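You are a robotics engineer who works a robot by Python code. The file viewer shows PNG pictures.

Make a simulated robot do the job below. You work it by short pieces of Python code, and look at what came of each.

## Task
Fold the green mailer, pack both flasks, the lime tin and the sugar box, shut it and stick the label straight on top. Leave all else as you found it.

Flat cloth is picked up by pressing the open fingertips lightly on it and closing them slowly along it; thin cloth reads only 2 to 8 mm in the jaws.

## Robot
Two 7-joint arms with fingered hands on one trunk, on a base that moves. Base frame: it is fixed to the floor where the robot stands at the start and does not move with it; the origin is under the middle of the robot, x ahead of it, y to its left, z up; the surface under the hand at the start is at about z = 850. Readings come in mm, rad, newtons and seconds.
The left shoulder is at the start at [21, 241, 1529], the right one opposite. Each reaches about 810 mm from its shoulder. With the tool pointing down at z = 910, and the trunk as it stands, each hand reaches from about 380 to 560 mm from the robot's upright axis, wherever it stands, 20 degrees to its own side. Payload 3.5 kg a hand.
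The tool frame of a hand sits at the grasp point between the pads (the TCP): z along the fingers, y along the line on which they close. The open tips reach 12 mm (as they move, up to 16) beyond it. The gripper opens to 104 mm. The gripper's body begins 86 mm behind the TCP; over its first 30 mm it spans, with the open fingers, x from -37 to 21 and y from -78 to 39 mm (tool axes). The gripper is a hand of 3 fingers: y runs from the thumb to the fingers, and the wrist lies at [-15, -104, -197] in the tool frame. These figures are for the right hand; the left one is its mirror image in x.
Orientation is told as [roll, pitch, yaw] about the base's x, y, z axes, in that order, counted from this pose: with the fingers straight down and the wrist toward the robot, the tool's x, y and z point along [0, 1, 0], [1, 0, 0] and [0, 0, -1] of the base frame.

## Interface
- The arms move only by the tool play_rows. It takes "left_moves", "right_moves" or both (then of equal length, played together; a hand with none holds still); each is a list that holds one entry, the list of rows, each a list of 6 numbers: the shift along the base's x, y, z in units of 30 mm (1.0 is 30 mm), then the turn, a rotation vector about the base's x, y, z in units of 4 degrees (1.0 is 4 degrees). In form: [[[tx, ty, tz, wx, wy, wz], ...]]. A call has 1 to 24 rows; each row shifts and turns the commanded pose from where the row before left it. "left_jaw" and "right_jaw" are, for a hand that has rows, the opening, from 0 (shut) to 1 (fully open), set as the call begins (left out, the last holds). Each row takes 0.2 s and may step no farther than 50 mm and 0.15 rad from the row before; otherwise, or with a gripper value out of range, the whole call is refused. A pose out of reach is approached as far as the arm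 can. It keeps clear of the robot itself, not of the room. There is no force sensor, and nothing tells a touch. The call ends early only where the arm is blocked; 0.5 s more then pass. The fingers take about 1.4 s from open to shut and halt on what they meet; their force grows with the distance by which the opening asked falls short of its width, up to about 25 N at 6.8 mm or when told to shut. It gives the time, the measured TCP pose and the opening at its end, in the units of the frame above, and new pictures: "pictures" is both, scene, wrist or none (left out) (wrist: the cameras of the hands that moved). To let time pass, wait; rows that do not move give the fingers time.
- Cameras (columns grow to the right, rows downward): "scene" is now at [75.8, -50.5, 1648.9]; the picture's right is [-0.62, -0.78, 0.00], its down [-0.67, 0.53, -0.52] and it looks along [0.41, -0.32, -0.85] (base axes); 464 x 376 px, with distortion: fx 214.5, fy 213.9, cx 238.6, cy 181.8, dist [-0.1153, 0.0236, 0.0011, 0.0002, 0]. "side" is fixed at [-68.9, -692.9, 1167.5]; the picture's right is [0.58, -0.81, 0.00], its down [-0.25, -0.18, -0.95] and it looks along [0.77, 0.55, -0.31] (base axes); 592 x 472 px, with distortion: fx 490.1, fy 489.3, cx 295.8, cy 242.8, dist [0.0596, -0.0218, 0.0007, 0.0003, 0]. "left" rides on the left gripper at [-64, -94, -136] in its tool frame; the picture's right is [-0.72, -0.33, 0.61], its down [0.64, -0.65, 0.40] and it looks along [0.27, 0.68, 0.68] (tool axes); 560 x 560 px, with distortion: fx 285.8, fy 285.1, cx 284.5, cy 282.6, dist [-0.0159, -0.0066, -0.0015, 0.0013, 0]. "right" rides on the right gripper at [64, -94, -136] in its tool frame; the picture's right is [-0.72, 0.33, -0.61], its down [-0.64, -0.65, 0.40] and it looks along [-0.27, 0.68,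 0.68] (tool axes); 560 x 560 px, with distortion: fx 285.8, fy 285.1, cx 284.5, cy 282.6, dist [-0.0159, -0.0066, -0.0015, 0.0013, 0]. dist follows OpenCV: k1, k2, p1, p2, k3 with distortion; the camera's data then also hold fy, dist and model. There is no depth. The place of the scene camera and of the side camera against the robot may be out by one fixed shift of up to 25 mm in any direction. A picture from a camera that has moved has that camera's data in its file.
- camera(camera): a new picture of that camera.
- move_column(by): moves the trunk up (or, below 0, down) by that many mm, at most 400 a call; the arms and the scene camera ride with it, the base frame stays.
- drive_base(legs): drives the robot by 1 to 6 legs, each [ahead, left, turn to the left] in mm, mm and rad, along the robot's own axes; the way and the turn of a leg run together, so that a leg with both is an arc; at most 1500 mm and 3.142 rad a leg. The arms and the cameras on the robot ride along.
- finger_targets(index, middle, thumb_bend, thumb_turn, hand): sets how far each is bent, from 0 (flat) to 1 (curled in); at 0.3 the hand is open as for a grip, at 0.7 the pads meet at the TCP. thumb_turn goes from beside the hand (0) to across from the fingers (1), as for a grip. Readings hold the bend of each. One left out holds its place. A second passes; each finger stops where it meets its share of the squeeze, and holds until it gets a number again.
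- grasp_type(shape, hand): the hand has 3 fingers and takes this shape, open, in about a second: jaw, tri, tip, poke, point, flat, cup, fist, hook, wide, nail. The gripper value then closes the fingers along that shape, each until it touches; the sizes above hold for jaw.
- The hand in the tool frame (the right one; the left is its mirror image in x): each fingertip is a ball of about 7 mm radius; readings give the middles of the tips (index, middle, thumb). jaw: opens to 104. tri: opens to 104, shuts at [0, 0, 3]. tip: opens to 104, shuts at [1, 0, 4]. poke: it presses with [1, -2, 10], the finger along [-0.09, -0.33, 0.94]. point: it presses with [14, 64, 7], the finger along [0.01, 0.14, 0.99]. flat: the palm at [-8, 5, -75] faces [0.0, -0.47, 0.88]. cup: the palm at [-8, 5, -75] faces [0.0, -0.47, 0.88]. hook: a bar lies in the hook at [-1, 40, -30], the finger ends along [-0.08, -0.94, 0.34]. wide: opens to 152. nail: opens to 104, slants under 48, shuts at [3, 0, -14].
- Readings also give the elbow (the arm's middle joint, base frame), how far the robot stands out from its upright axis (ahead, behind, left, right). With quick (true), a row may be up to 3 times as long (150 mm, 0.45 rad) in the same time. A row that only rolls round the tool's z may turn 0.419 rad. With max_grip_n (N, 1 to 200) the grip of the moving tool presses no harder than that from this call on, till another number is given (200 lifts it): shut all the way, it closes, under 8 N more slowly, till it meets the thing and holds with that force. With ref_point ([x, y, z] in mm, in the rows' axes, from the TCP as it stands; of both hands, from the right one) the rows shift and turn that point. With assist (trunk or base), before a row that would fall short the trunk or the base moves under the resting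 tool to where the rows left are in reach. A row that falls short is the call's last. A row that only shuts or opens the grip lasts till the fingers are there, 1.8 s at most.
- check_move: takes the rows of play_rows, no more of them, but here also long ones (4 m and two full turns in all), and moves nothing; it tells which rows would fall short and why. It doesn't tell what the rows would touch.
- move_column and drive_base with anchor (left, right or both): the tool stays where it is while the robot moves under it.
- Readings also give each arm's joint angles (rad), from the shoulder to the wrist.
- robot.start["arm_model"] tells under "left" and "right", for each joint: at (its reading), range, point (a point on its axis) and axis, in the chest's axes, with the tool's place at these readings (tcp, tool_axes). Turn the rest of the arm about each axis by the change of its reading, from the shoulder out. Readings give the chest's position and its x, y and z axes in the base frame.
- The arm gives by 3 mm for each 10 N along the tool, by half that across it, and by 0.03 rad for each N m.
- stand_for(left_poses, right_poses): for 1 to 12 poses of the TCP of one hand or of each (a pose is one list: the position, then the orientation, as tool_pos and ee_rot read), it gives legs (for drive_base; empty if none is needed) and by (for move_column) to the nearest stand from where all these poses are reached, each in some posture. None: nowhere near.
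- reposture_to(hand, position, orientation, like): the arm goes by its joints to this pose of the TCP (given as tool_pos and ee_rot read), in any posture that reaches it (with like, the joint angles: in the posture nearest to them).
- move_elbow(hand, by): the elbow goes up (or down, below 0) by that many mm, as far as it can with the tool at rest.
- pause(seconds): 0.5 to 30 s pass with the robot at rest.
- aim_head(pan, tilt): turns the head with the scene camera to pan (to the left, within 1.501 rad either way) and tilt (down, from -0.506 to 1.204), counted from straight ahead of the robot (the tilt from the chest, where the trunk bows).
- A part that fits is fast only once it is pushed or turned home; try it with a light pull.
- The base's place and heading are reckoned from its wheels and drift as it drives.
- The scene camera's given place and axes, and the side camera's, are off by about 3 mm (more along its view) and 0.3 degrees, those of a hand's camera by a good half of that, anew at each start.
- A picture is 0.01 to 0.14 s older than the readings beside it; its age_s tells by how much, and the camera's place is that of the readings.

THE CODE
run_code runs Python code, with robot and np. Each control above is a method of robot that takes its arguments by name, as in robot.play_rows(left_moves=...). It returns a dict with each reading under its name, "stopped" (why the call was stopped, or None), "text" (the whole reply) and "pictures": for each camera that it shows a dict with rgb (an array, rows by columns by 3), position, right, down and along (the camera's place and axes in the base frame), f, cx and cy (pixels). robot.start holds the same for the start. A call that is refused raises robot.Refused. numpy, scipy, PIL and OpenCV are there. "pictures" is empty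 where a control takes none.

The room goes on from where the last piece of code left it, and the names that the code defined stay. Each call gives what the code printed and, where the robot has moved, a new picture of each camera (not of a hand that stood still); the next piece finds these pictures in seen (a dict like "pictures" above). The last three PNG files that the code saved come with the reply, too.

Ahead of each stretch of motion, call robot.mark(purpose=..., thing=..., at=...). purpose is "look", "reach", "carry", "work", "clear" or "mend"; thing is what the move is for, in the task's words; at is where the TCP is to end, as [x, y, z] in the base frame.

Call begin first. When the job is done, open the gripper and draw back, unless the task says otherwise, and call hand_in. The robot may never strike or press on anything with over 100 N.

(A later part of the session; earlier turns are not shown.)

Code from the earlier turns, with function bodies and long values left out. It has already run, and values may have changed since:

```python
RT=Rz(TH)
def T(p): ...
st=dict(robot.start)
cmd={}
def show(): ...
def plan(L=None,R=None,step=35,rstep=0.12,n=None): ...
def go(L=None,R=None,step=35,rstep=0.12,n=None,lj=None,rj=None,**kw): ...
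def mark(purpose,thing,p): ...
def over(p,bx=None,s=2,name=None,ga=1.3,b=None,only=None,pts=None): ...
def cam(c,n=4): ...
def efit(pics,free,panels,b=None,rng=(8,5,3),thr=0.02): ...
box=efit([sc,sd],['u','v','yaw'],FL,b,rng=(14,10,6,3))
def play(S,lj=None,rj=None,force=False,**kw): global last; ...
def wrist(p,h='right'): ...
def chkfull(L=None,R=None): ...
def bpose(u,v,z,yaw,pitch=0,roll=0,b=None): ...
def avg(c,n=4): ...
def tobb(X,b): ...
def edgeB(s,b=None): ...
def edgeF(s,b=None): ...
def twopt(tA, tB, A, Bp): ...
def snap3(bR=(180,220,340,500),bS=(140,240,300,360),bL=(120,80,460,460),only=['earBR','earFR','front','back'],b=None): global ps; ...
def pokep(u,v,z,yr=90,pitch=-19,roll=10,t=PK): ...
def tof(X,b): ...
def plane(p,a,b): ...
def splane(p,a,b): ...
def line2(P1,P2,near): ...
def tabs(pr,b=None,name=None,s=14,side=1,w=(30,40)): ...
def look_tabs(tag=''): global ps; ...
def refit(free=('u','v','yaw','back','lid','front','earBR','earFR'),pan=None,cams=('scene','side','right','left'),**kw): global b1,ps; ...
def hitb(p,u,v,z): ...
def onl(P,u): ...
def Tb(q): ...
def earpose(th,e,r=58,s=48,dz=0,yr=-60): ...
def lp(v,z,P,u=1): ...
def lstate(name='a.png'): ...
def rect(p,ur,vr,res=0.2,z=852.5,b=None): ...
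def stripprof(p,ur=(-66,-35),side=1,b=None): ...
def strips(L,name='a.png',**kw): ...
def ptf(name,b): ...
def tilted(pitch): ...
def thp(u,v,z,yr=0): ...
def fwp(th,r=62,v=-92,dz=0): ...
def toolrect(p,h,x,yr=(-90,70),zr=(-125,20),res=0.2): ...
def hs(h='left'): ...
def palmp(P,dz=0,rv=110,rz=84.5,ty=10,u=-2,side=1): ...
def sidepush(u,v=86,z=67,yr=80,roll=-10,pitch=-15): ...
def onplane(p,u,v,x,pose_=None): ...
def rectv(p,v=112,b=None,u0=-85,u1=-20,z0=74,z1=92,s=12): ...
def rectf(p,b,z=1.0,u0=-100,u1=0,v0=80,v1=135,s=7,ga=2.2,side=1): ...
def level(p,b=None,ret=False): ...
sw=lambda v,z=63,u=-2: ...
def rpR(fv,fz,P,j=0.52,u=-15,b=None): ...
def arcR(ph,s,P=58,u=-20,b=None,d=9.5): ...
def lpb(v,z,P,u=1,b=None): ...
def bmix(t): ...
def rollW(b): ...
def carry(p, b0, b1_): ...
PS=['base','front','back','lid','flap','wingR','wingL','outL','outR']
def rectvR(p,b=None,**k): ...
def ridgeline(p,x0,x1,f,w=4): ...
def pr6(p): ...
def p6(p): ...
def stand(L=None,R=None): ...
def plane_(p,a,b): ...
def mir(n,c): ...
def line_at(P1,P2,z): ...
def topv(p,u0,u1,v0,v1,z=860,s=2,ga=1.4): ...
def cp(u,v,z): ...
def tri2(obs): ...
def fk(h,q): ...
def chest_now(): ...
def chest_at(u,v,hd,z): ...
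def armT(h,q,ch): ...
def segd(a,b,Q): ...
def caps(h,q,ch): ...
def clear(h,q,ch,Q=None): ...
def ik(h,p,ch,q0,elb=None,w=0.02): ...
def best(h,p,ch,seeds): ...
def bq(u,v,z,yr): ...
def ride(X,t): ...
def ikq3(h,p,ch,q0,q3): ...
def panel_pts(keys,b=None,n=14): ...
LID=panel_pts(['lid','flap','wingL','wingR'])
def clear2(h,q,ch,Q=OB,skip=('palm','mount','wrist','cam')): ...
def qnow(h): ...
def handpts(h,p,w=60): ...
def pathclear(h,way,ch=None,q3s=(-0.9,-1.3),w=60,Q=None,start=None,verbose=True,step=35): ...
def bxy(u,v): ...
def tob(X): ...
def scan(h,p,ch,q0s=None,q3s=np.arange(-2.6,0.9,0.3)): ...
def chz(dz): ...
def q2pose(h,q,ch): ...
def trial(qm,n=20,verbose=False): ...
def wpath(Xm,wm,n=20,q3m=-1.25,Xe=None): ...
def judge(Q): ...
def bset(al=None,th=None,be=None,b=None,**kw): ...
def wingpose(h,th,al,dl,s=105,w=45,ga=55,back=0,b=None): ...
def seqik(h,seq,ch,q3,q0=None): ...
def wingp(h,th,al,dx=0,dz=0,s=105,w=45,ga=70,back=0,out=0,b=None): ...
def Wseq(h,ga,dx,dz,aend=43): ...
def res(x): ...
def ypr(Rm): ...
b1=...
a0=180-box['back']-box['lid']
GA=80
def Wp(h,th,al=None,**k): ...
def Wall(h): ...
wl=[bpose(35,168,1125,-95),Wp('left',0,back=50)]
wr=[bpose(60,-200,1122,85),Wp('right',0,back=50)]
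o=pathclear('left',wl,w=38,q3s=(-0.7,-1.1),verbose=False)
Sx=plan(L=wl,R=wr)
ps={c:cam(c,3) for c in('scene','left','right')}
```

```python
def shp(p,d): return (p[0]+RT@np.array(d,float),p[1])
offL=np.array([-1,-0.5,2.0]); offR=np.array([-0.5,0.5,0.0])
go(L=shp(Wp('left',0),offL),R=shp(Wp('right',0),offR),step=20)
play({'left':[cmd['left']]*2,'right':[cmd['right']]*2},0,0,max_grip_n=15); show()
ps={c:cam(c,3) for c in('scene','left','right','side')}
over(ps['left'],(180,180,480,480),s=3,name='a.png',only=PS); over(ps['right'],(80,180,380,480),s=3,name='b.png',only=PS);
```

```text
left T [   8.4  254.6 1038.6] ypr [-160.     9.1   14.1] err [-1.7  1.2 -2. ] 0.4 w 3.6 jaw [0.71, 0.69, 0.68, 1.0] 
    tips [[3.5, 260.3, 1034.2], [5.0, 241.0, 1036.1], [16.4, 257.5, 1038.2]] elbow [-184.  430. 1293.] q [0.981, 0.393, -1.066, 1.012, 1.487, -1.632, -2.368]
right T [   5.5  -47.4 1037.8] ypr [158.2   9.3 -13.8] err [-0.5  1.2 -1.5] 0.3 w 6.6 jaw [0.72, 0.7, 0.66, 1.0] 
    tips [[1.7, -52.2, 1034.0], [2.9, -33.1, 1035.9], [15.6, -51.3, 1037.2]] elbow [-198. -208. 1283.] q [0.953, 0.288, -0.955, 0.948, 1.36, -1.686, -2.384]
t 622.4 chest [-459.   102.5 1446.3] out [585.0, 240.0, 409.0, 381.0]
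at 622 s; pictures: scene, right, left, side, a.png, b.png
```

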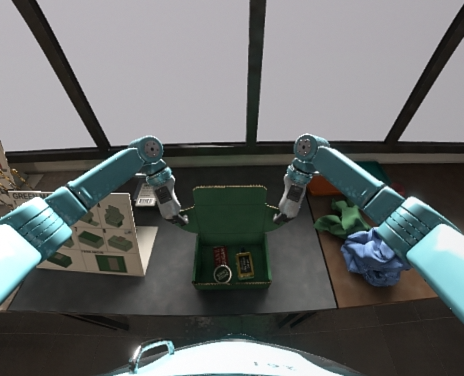

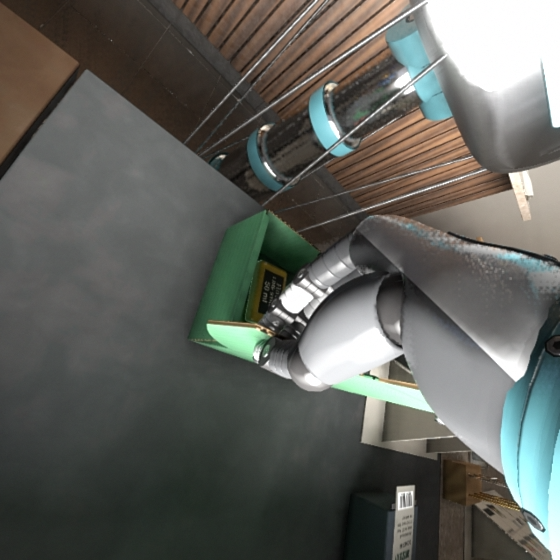

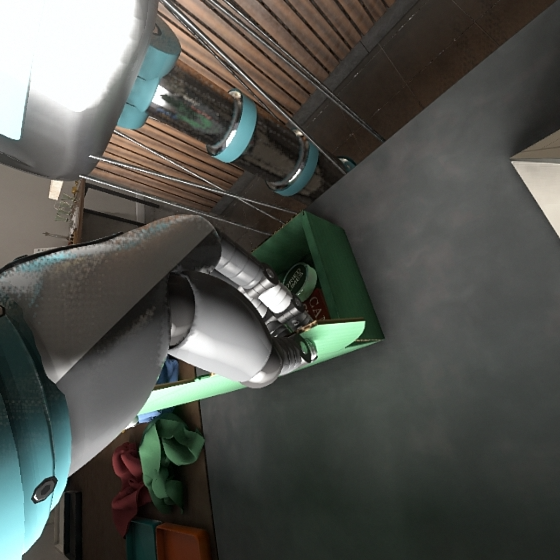

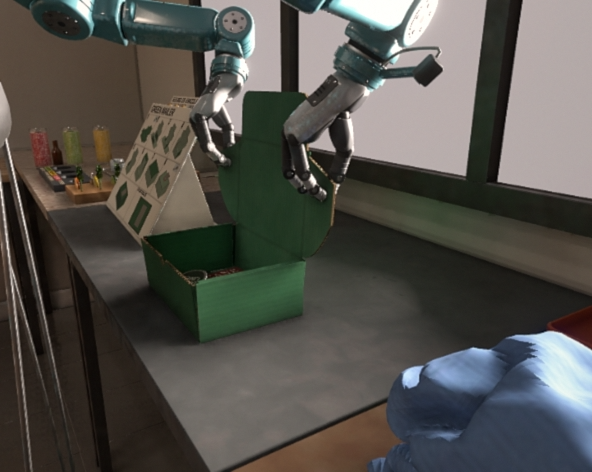

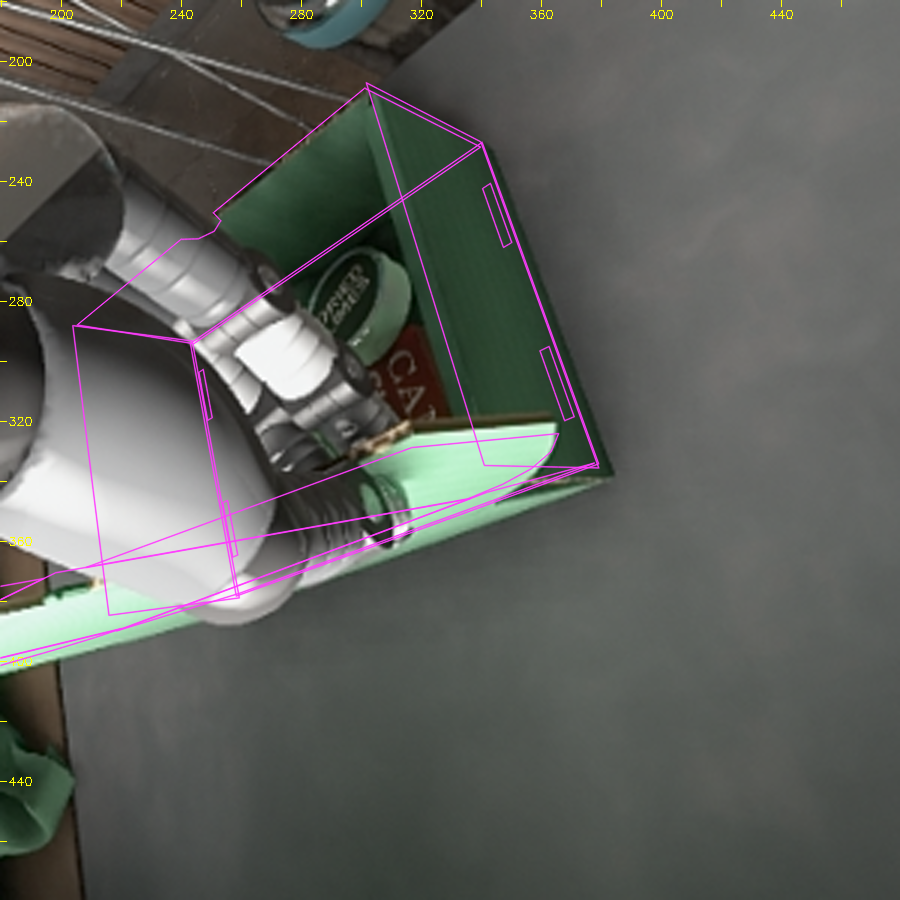

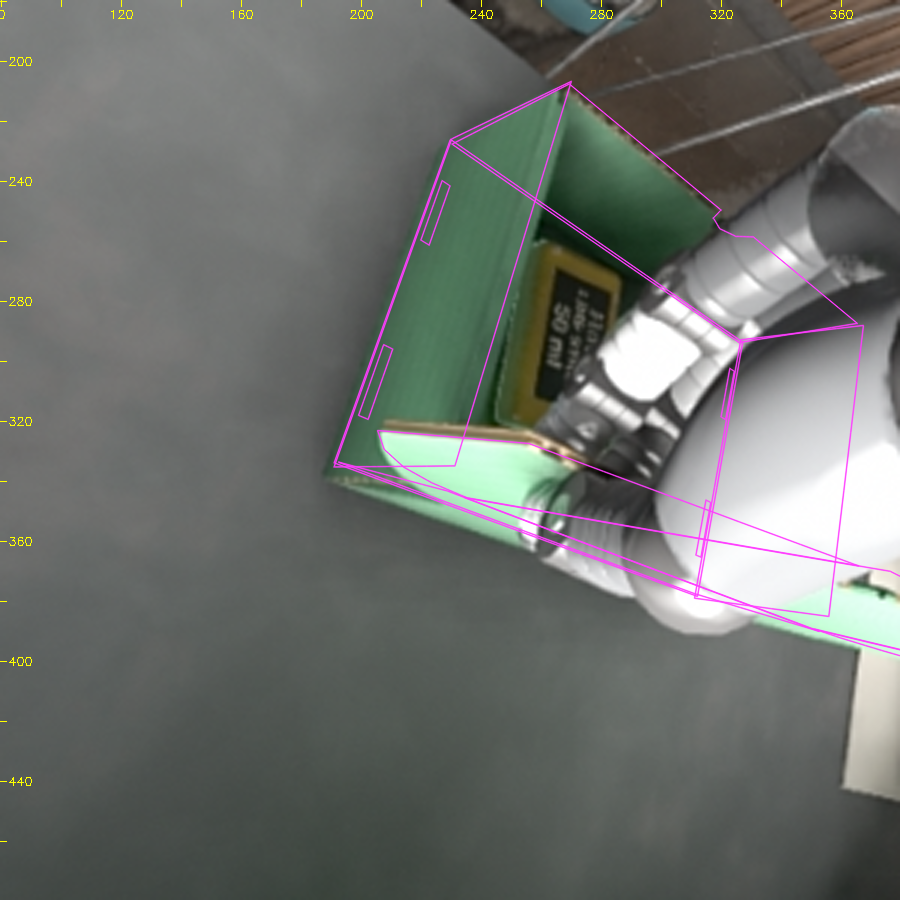

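```python
def fitW(init,free=('u','v','yaw','back','lid','wingL','wingR','flap'),rng=(6,4,3,2),cams=('scene','left','right'),pan=PS):
    global ps
    ps={c:cam(c,3) for c in('scene','left','right','side')}
    return efit([ps[c] for c in cams],list(free),pan,init,rng=rng)
b1=fitW(dict(box,u=-79,wingL=11,wingR=9,flap=2))
over(ps['left'],(180,180,480,480),s=3,name='a.png',only=PS,b=b1); over(ps['right'],(80,180,380,480),s=3,name='b.png',only=PS,b=b1); over(ps['scene'],(160,170,310,310),s=6,name='c.png',only=PS,b=b1)
def inwing(h,b):
    sd=1 if h=='left' else -1;Rm,t=ptf('wingL' if sd>0 else 'wingR',b)
    tp=np.array([T(x) for x in st[h+'_fingertips']]) if np.ndim(st[h+'_fingertips'])==2 else None
    q=(tp-t)@Rm;q[:,0]-=157;q[:,1]=sd*q[:,1]-105;return np.round(q,1).tolist()
for h in('left','right'): print(inwing(h,b1))
```

```text
{'u': np.float64(-78.5), 'v': np.float64(100.2), 'yaw': np.float64(0.3), 'back': np.float64(81.7), 'lid': np.float64(5.2), 'wingL': np.float64(4.7), 'wingR': np.float64(9.9), 'flap': np.float64(2.3)} n [311, 132, 170] med 0.55
[[-958.7, -24.7, 531.1], [-955.9, -14.5, 514.7], [-958.5, -33.6, 520.6]]
[[-958.1, -55.8, 531.0], [-957.6, -50.9, 549.7], [-957.8, -41.5, 529.4]]
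at 622 s; pictures: a.png, b.png, c.png
```

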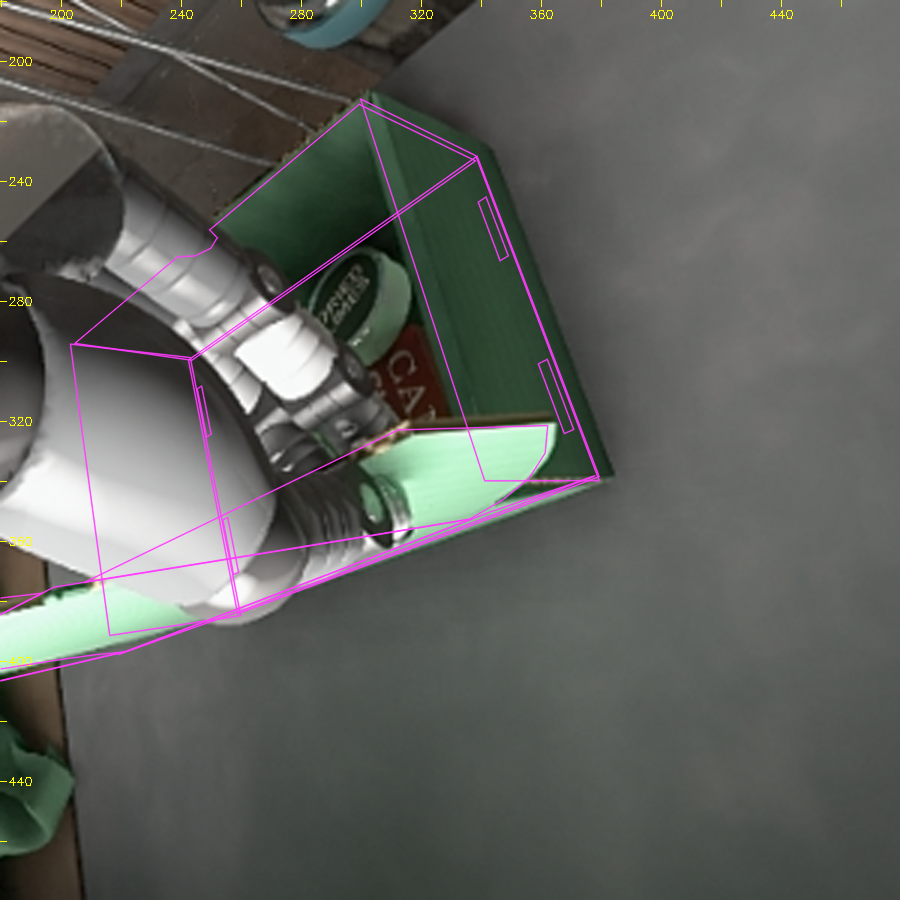

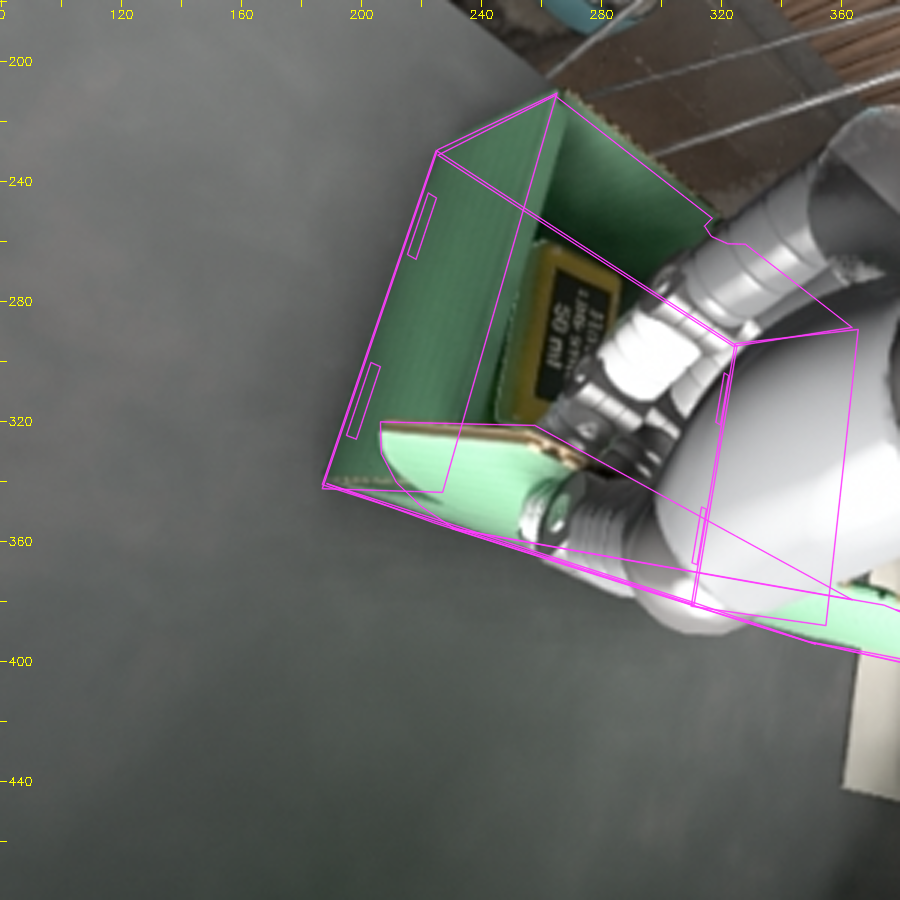

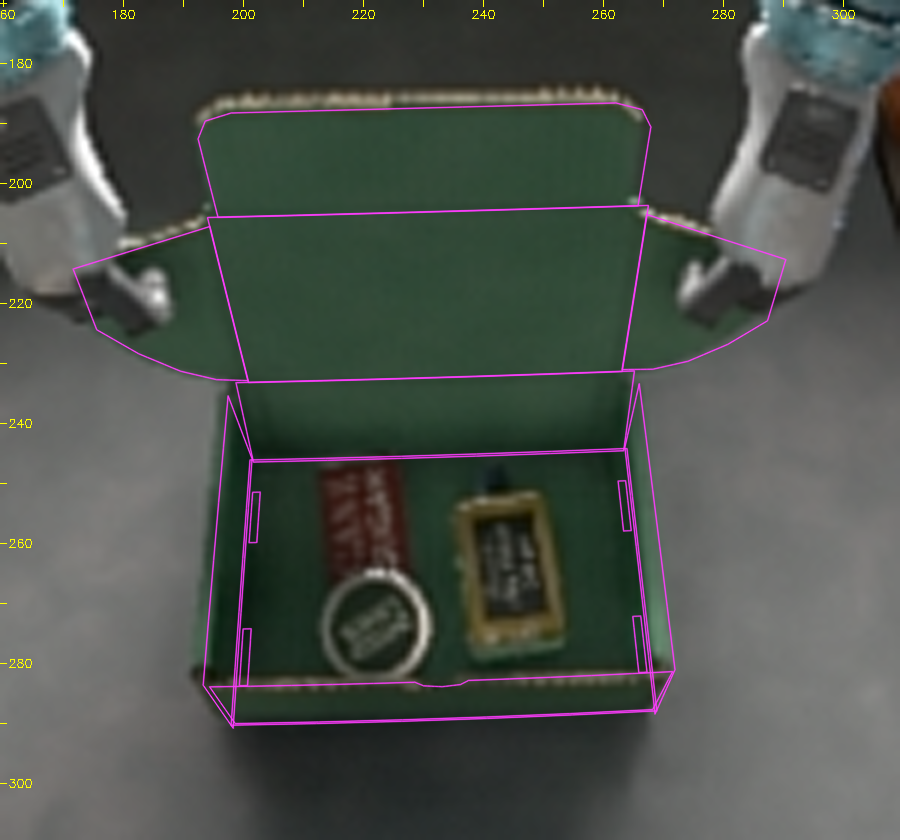

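```python
box.update(u=-79.0,back=82.3,lid=4.5); a0=180-box['back']-box['lid']
for h,o in(('left',offL),('right',offR)): print(np.round(T(shp(Wp(h,9),o)[0])-T(cmd[h][0]),1))
mark('work','lid wings of the mailer',Wp('left',98))
ths=(20,30,40,50,60)
go(L=[shp(Wp('left',t),offL) for t in ths],R=[shp(Wp('right',t),offR) for t in ths],step=12,rstep=0.09); show()
b1=dict(box,wingL=60,wingR=60,flap=2)
ps={c:cam(c,3) for c in('scene','left','right','side')}
over(ps['left'],(180,180,480,480),s=3,name='a.png',only=PS,b=b1); over(ps['right'],(80,180,380,480),s=3,name='b.png',only=PS,b=b1); over(ps['scene'],(160,170,310,310),s=6,name='c.png',only=PS,b=b1);
```

```text
[-2.6 -0.6  0.5]
[-2.6  0.8  0.5]
left T [ -25.3  232.3 1041.7] ypr [-115.     2.9    7.4] err [-0.4  1.6 -1.4] 0.2 w 4.2 jaw [0.71, 0.7, 0.68, 1.0] 
    tips [[-30.9, 230.6, 1038.2], [-18.9, 221.4, 1039.7], [-21.6, 240.1, 1039.5]] elbow [-227.  475. 1262.] q [0.792, 0.55, -0.958, 1.396, 1.477, -1.335, -1.461]
right T [ -30.6  -24.7 1041.2] ypr [113.1   2.9  -7.4] err [-2.3 -0.1 -0.5] 0.2 w 4.6 jaw [0.72, 0.71, 0.67, 1.0] 
    tips [[-36.2, -25.1, 1037.8], [-22.4, -14.6, 1039.8], [-26.6, -34.6, 1039.4]] elbow [-246. -250. 1242.] q [0.728, 0.428, -0.815, 1.361, 1.337, -1.436, -1.468]
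t 624.8 chest [-459.2  102.4 1446.2] out [520.0, 240.0, 456.0, 424.0]
at 625 s; pictures: scene, right, left, side, a.png, b.png, c.png
```

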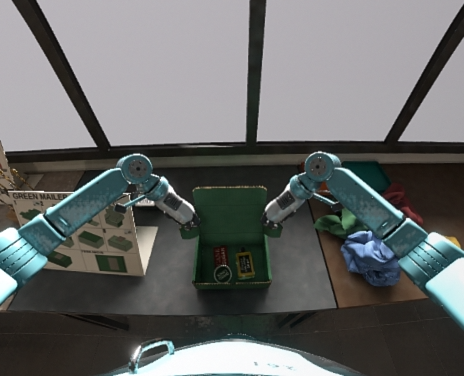

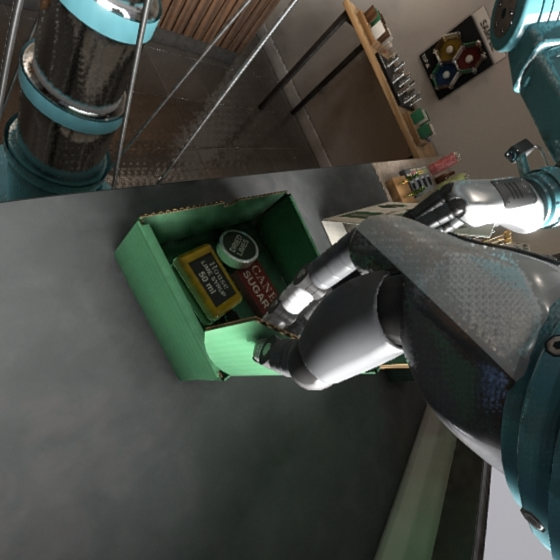

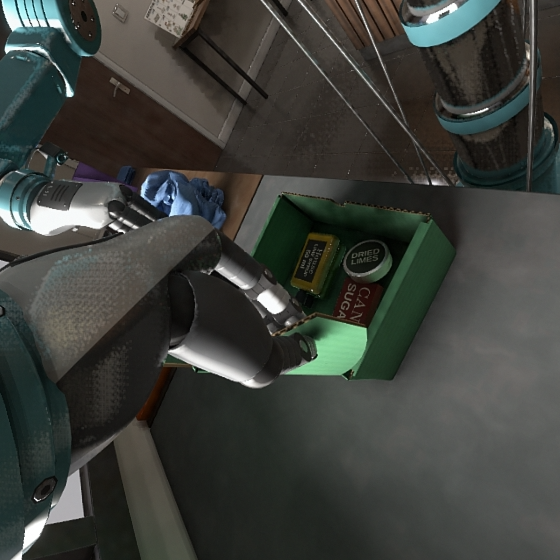

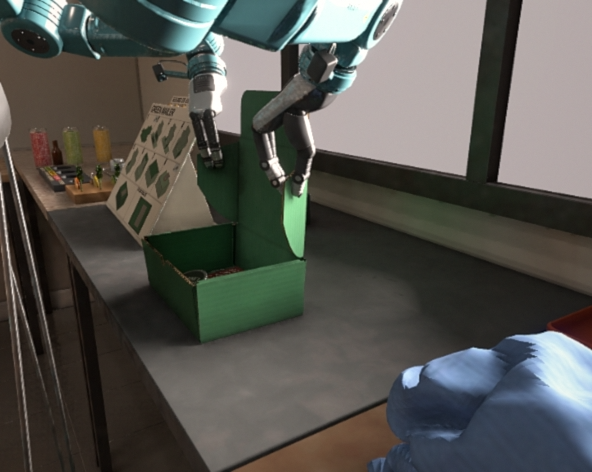

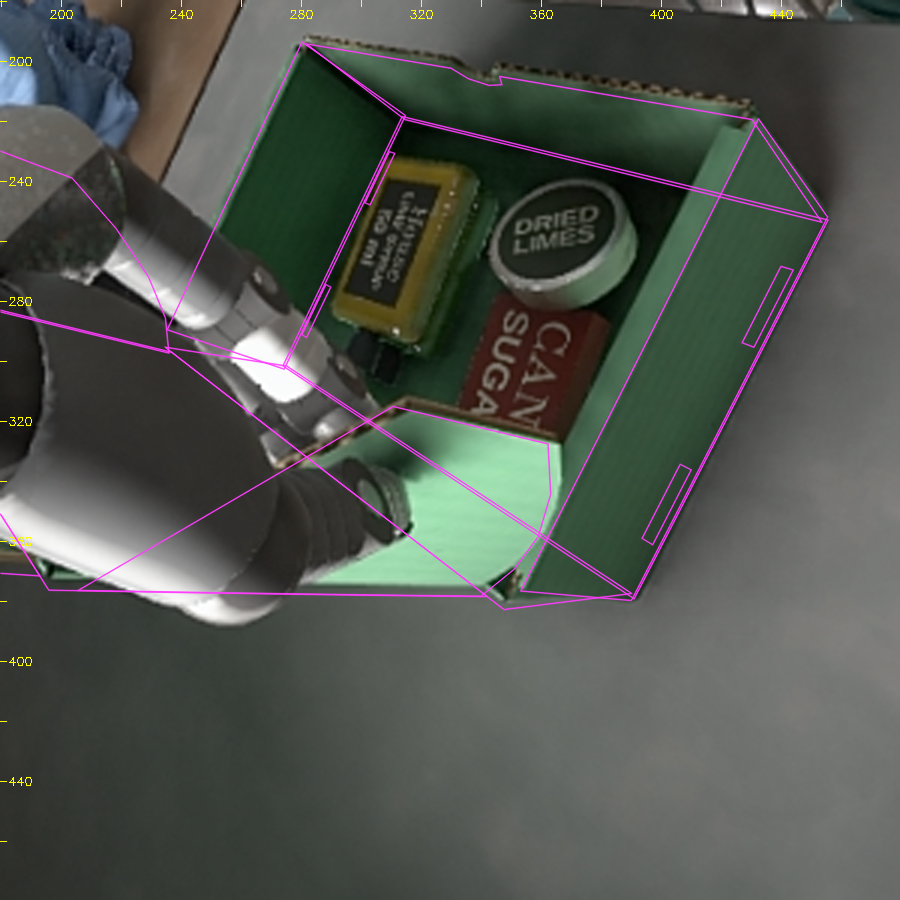

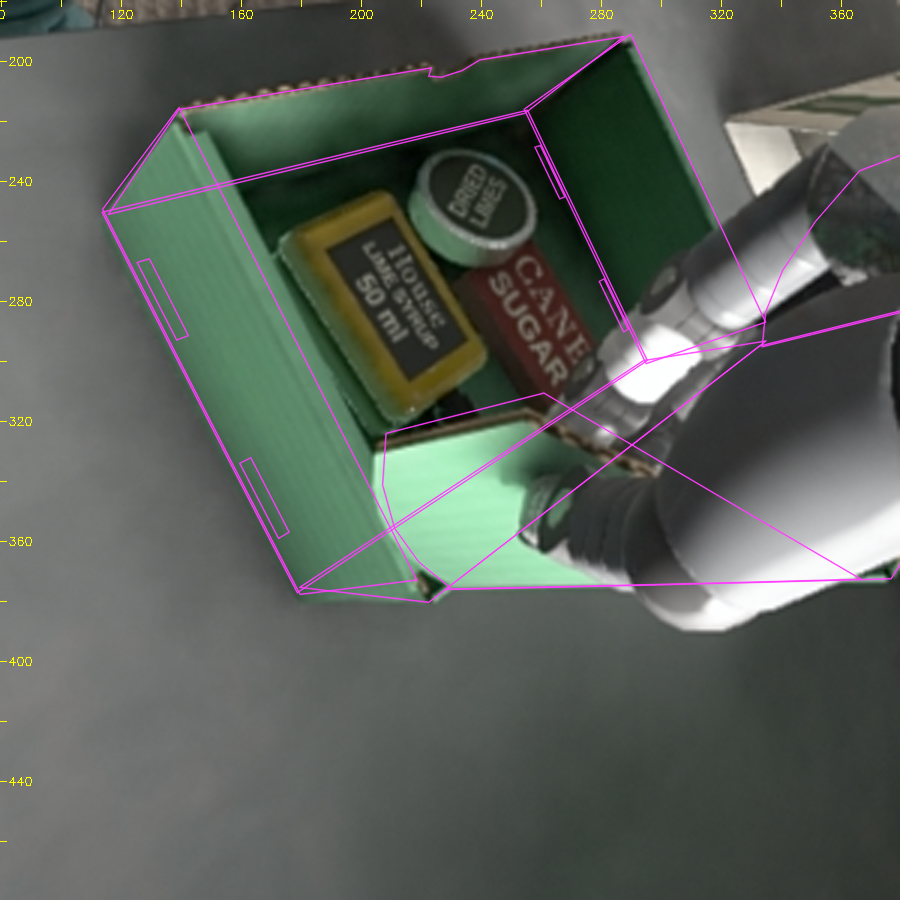

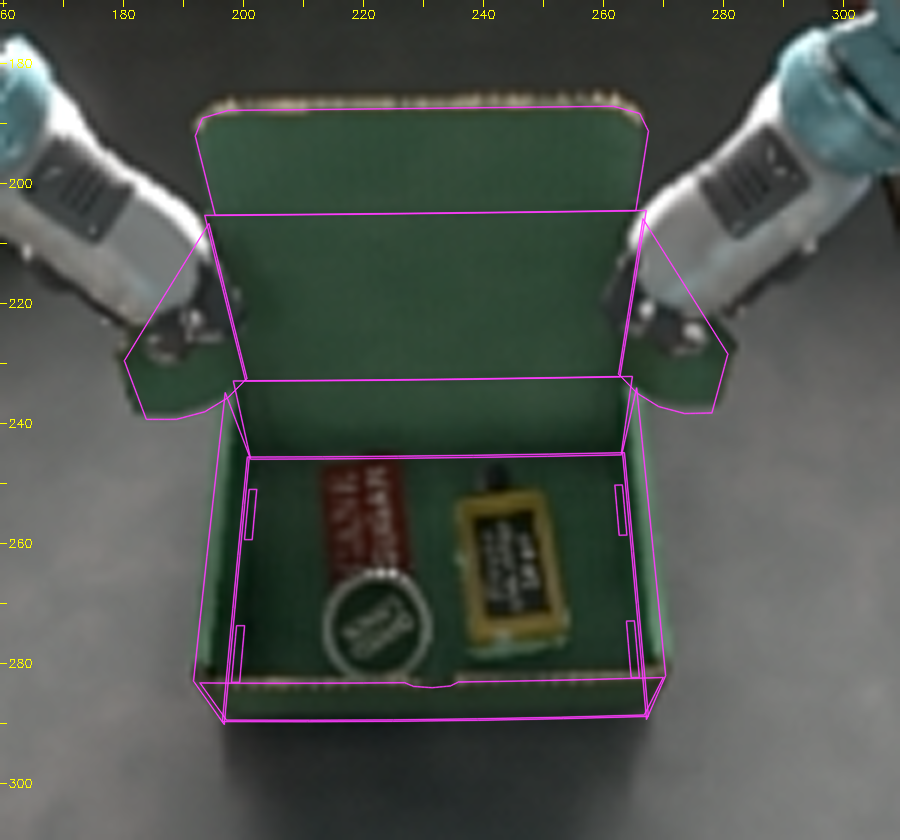

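```python
ths=(70,80,90,102)
offR=offR+[0,1.0,0]
go(L=[shp(Wp('left',t),offL) for t in ths],R=[shp(Wp('right',t),offR) for t in ths],step=12,rstep=0.09); show()
b1=dict(box,wingL=100,wingR=100,flap=2)
ps={c:cam(c,3) for c in('scene','left','right','side')}
over(ps['left'],(200,200,460,460),s=3.5,name='a.png',only=['wingL','lid','outL'],b=b1); over(ps['right'],(100,200,360,460),s=3.5,name='b.png',only=['wingR','lid','outR'],b=b1); over(ps['scene'],(160,170,310,310),s=6,name='c.png',only=PS,b=b1);
```

```text
left T [ -31.1  199.5 1042.6] ypr [-78.9   0.5   6.8] err [-0.5  1.3 -0.9] 0.0 w 4.0 jaw [0.71, 0.71, 0.68, 1.0] 
    tips [[-35.2, 194.4, 1038.9], [-19.1, 195.1, 1040.8], [-33.1, 206.9, 1040.8]] elbow [-261.  490. 1244.] q [0.639, 0.607, -0.934, 1.695, 1.103, -1.035, -0.639]
right T [ -33.8   10.  1042.3] ypr [77.2  0.9 -6.9] err [-0.8  0.8  0.4] 0.1 w 3.0 jaw [0.71, 0.71, 0.67, 1.0] 
    tips [[-38.4, 13.4, 1038.2], [-22.9, 11.9, 1040.9], [-36.4, -0.4, 1040.1]] elbow [-287. -254. 1212.] q [0.539, 0.44, -0.752, 1.66, 0.977, -1.189, -0.719]
t 626.9 chest [-458.7  102.4 1446.3] out [467.0, 240.0, 470.0, 427.0]
at 627 s; pictures: scene, right, left, side, a.png, b.png, c.png
```

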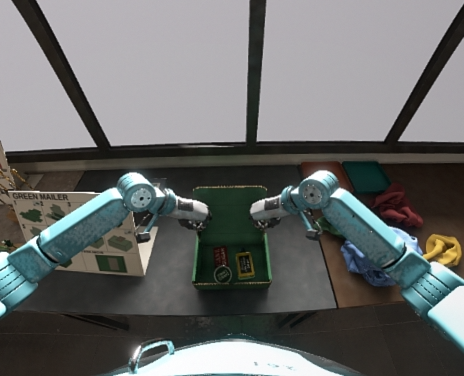

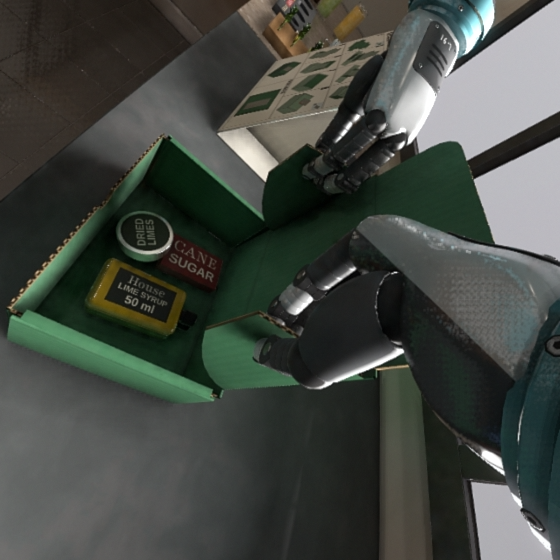

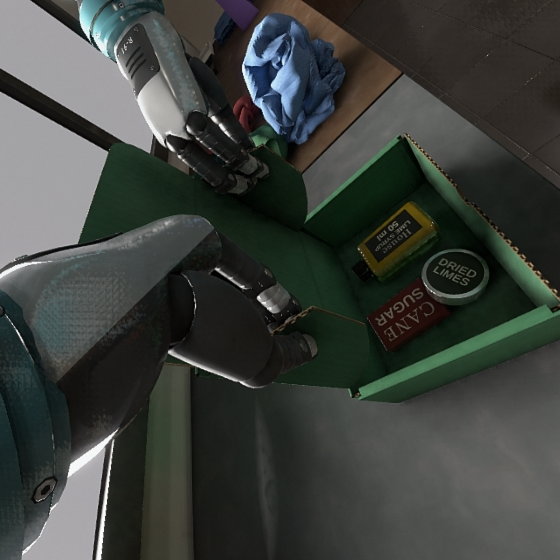

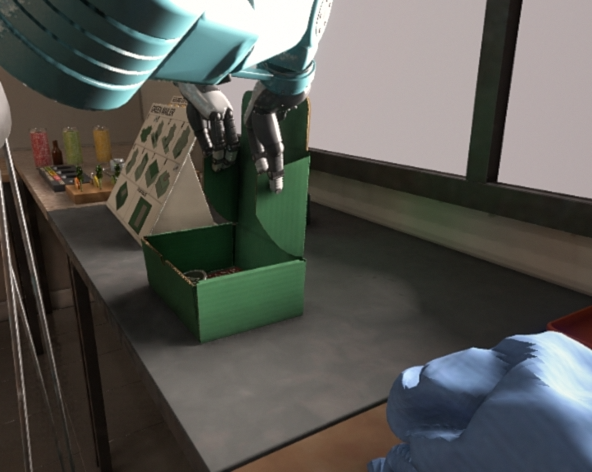

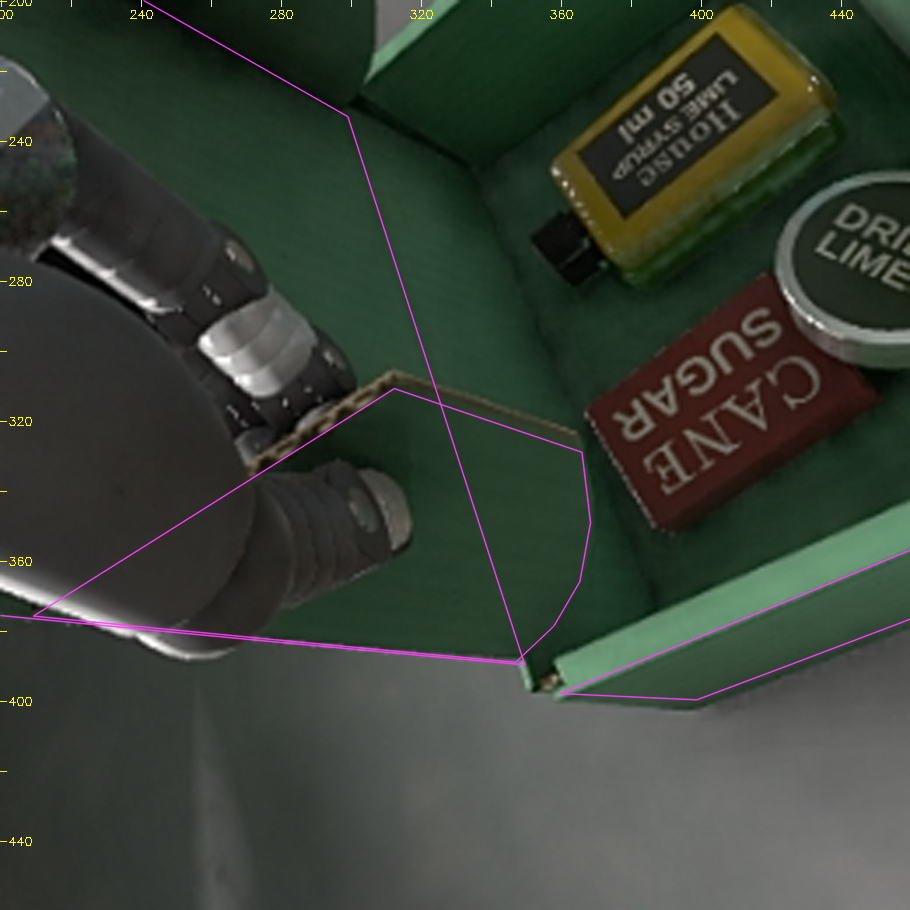

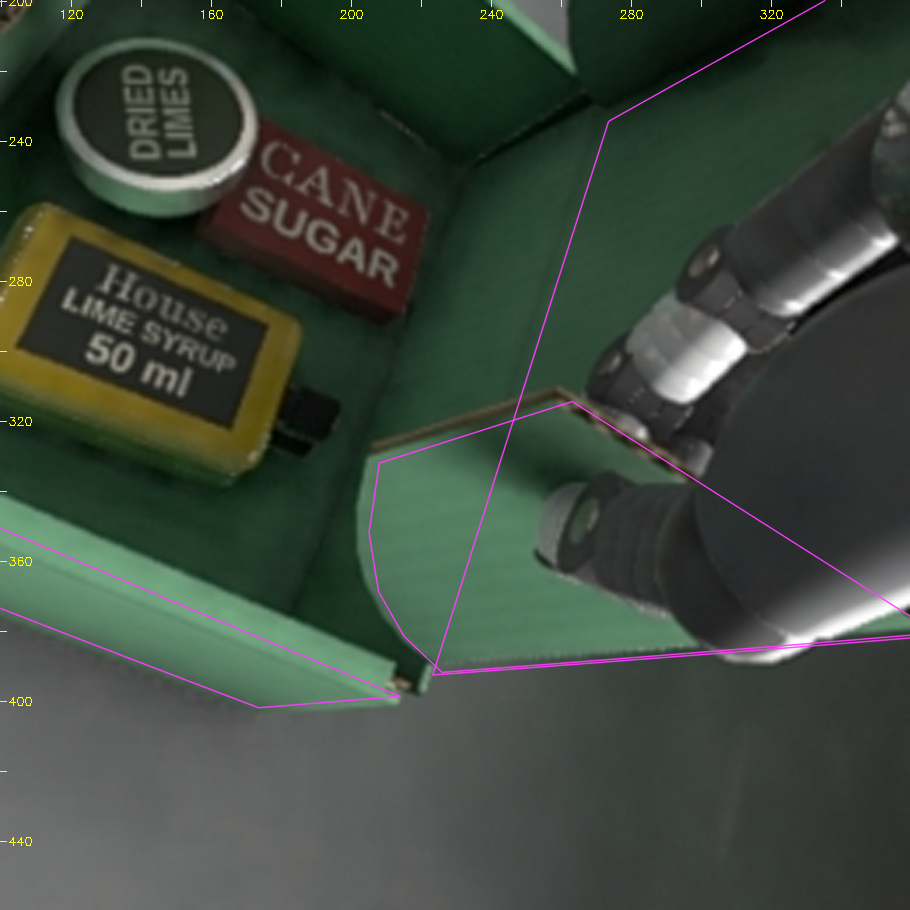

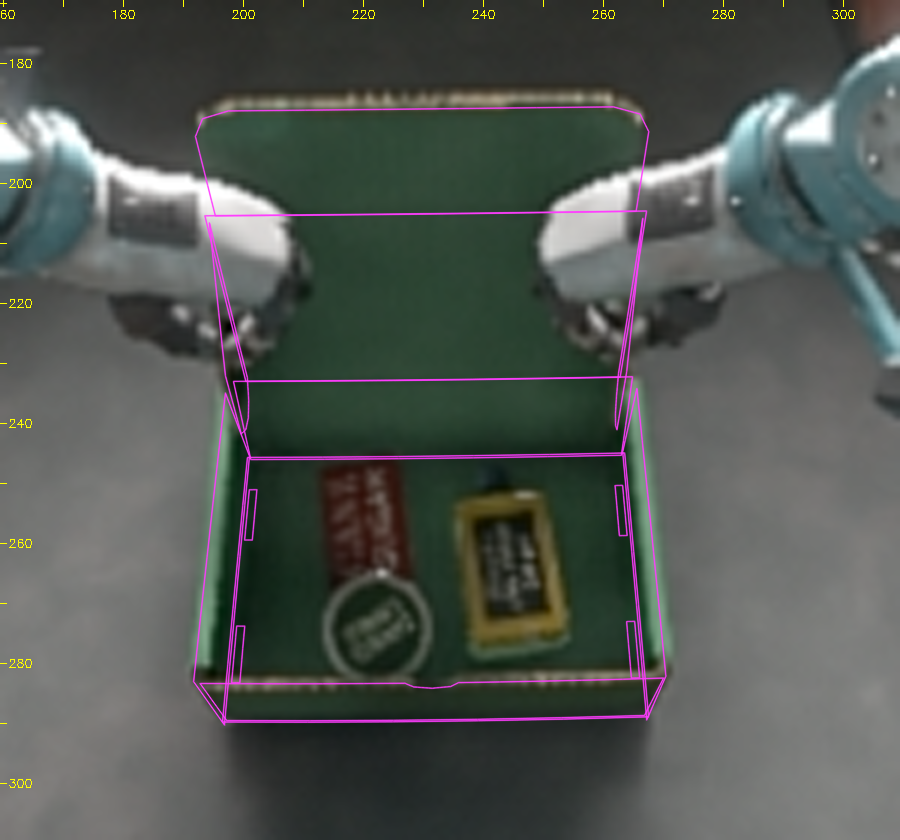

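```python
mark('work','lid of the mailer',Wp('left',100,42))
als=(87,80,73,66,60)
go(L=[shp(Wp('left',102,a),offL) for a in als],R=[shp(Wp('right',102,a),offR) for a in als],step=12,rstep=0.08); show()
b1=bset(60,101,2)
ps={c:cam(c,3) for c in('scene','left','right','side')}
over(ps['left'],(200,200,460,460),s=3.5,name='a.png',only=['wingL','lid','outL'],b=b1); over(ps['right'],(100,200,360,460),s=3.5,name='b.png',only=['wingR','lid','outR'],b=b1); over(ps['scene'],(160,170,310,310),s=6,name='c.png',only=PS,b=b1);
```

```text
left T [ -85.   197.5 1003.1] ypr [-80.4  -6.1  39.8] err [-0.2 -1.5 -0.7] 0.4 w 3.3 jaw [0.71, 0.71, 0.68, 1.0] 
    tips [[-86.5, 191.0, 996.5], [-74.8, 193.1, 1009.4], [-85.7, 204.9, 1000.4]] elbow [-389.  516. 1198.] q [0.086, 0.675, -0.853, 1.988, 0.164, -0.539, -0.476]
right T [ -90.1   11.8 1002.7] ypr [ 78.8  -6.  -39.8] err [-2.9  1.9  0.5] 0.3 w 2.9 jaw [0.71, 0.71, 0.67, 1.0] 
    tips [[-91.7, 15.2, 996.7], [-80.2, 13.7, 1007.6], [-91.0, 1.5, 999.5]] elbow [-426. -280. 1176.] q [0.021, 0.545, -0.754, 1.967, 0.26, -0.597, -0.705]
t 628.9 chest [-459.6  104.2 1445.9] out [397.0, 240.0, 486.0, 453.0]
at 629 s; pictures: scene, right, left, side, a.png, b.png, c.png
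```

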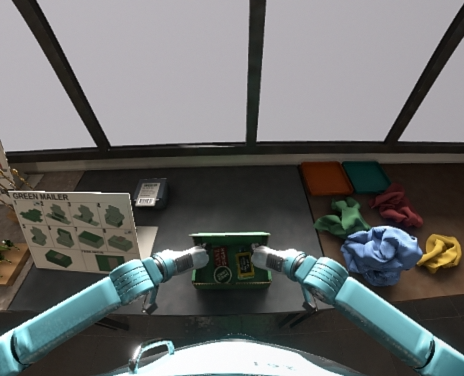

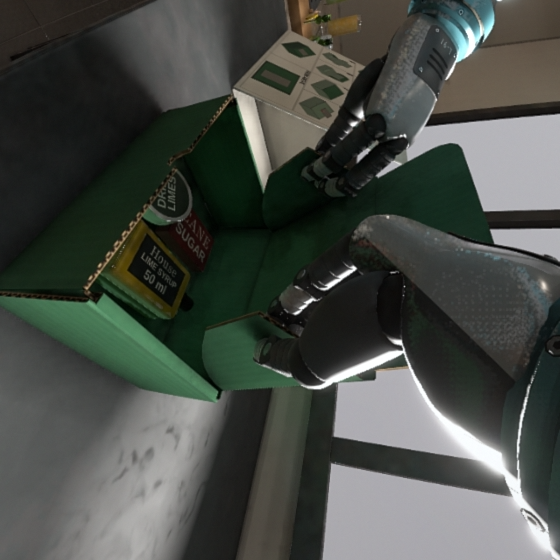

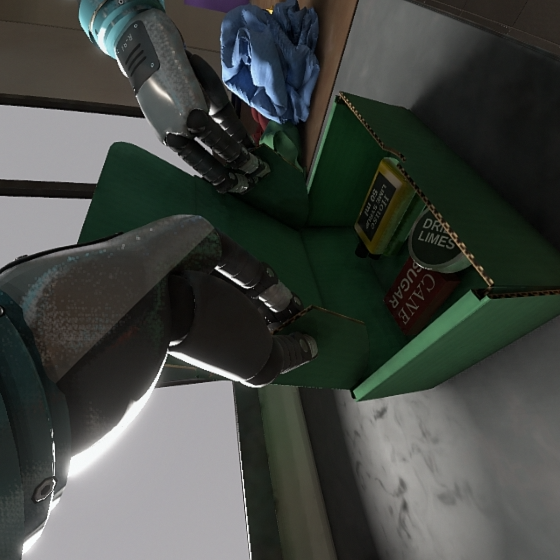

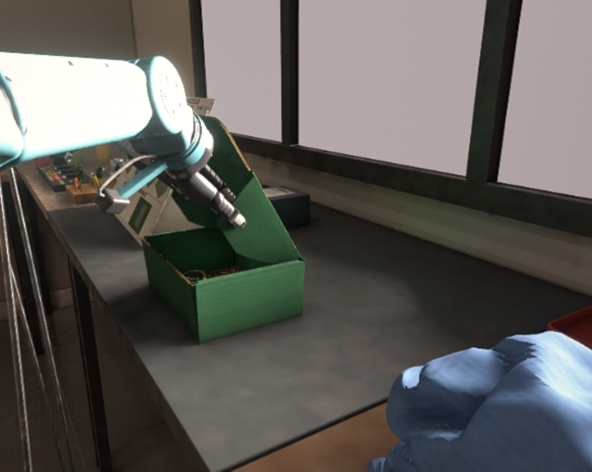

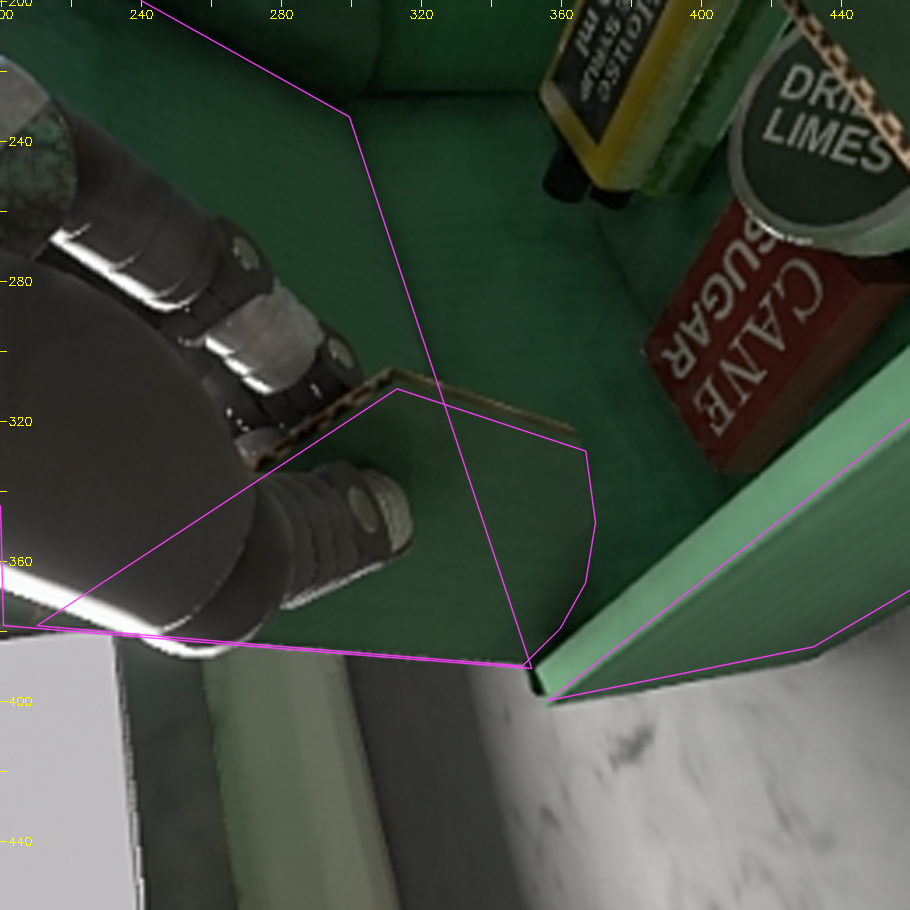

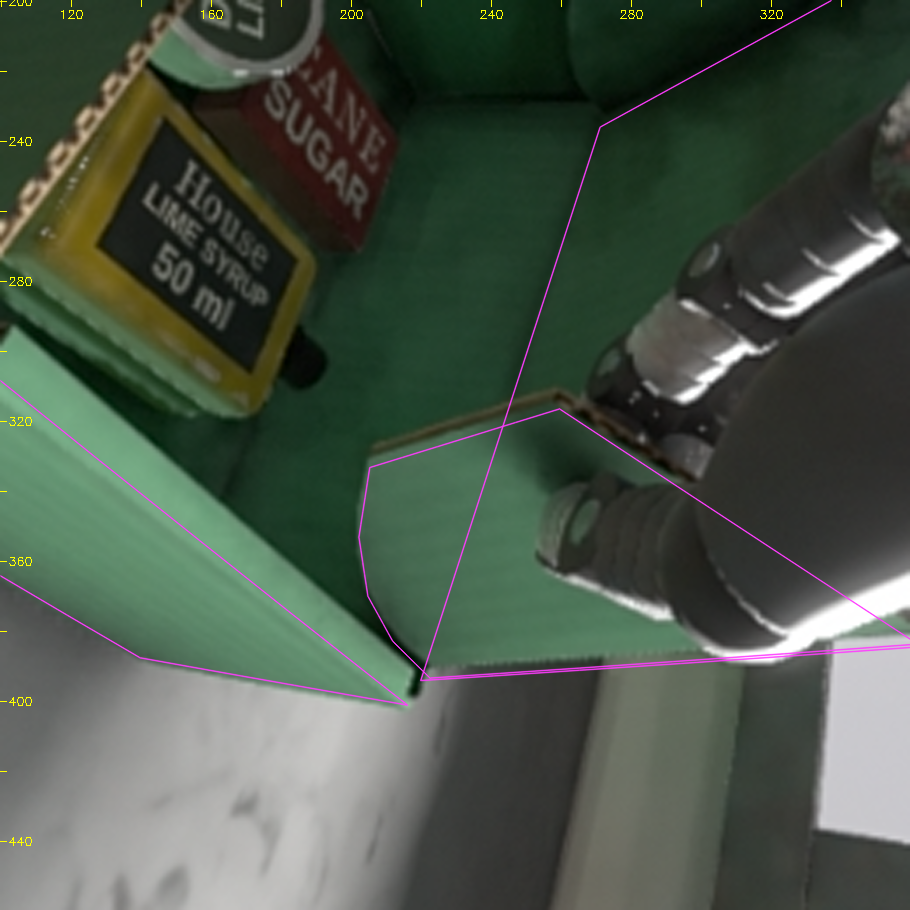

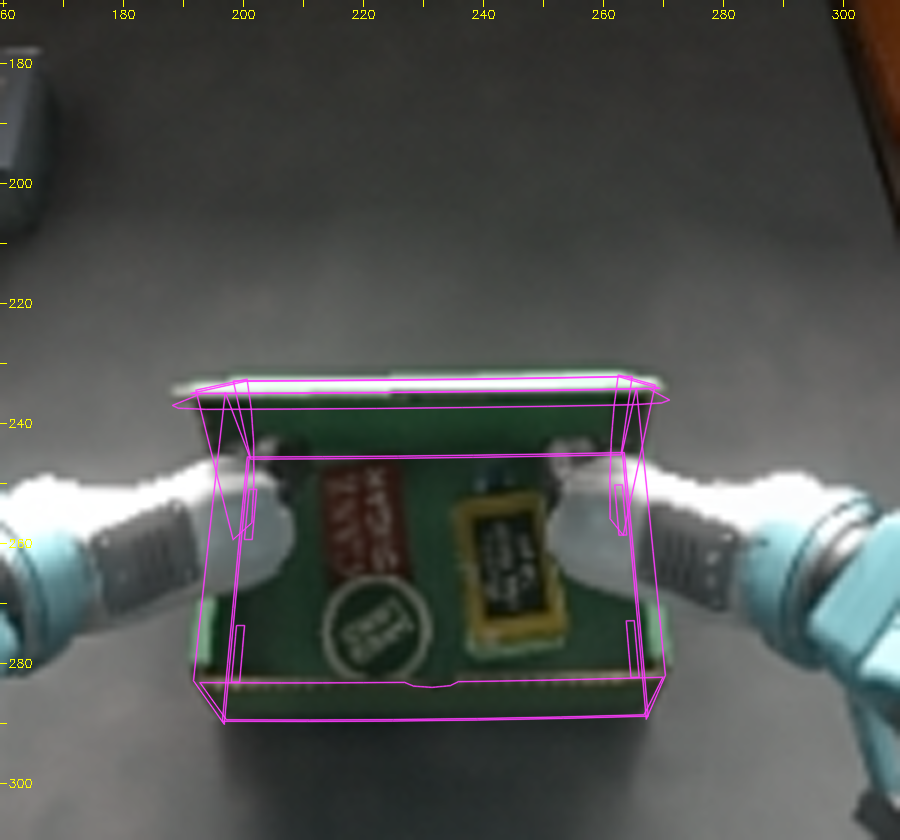

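```python
seq=((101,54),(100,48),(98,43),(96,38))
WL=[shp(Wp('left',t,a),offL) for t,a in seq]; WR=[shp(Wp('right',t,a),offR) for t,a in seq]
ext=lambda h:[Wp(h,92,40,back=45),Wp(h,92,42,back=55,out=100)]
print(chkfull(L=WL+ext('left'),R=WR+ext('right')))
go(L=WL,R=WR,step=12,rstep=0.08); show()
b1=bset(38,96,2)
ps={c:cam(c,3) for c in('scene','left','right','side')}
over(ps['left'],(200,100,560,460),s=2.5,name='a.png',only=['wingL','wingR','lid','outL'],b=b1); over(ps['side'],(120,120,340,350),s=4,name='b.png',only=PS,b=dict(b1,v=100.3)); 
```

```text
every row is in reach
left T [-106.4  203.2  962.8] ypr [-87.1  -4.8  61.8] err [-1.5 -0.7 -0.2] 0.0 w 3.3 jaw [0.71, 0.71, 0.68, 1.0] 
    tips [[-105.8, 197.2, 955.6], [-98.1, 198.2, 971.6], [-105.6, 210.8, 960.6]] elbow [-478.  466. 1170.] q [-0.251, 0.471, -0.616, 1.747, -0.337, -0.019, -0.63]
right T [-110.     6.9  961.8] ypr [ 85.5  -4.8 -61.9] err [-2.6  1.6  0.4] 0.2 w 2.3 jaw [0.71, 0.71, 0.67, 1.0] 
    tips [[-109.5, 9.8, 955.4], [-102.8, 10.0, 969.8], [-109.0, -3.6, 959.4]] elbow [-491. -246. 1166.] q [-0.222, 0.435, -0.653, 1.728, -0.129, -0.038, -0.867]
t 630.8 chest [-459.1  104.2 1445.9] out [376.0, 240.0, 438.0, 426.0]
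at 631 s; pictures: scene, right, left, side, a.png, b.png
```

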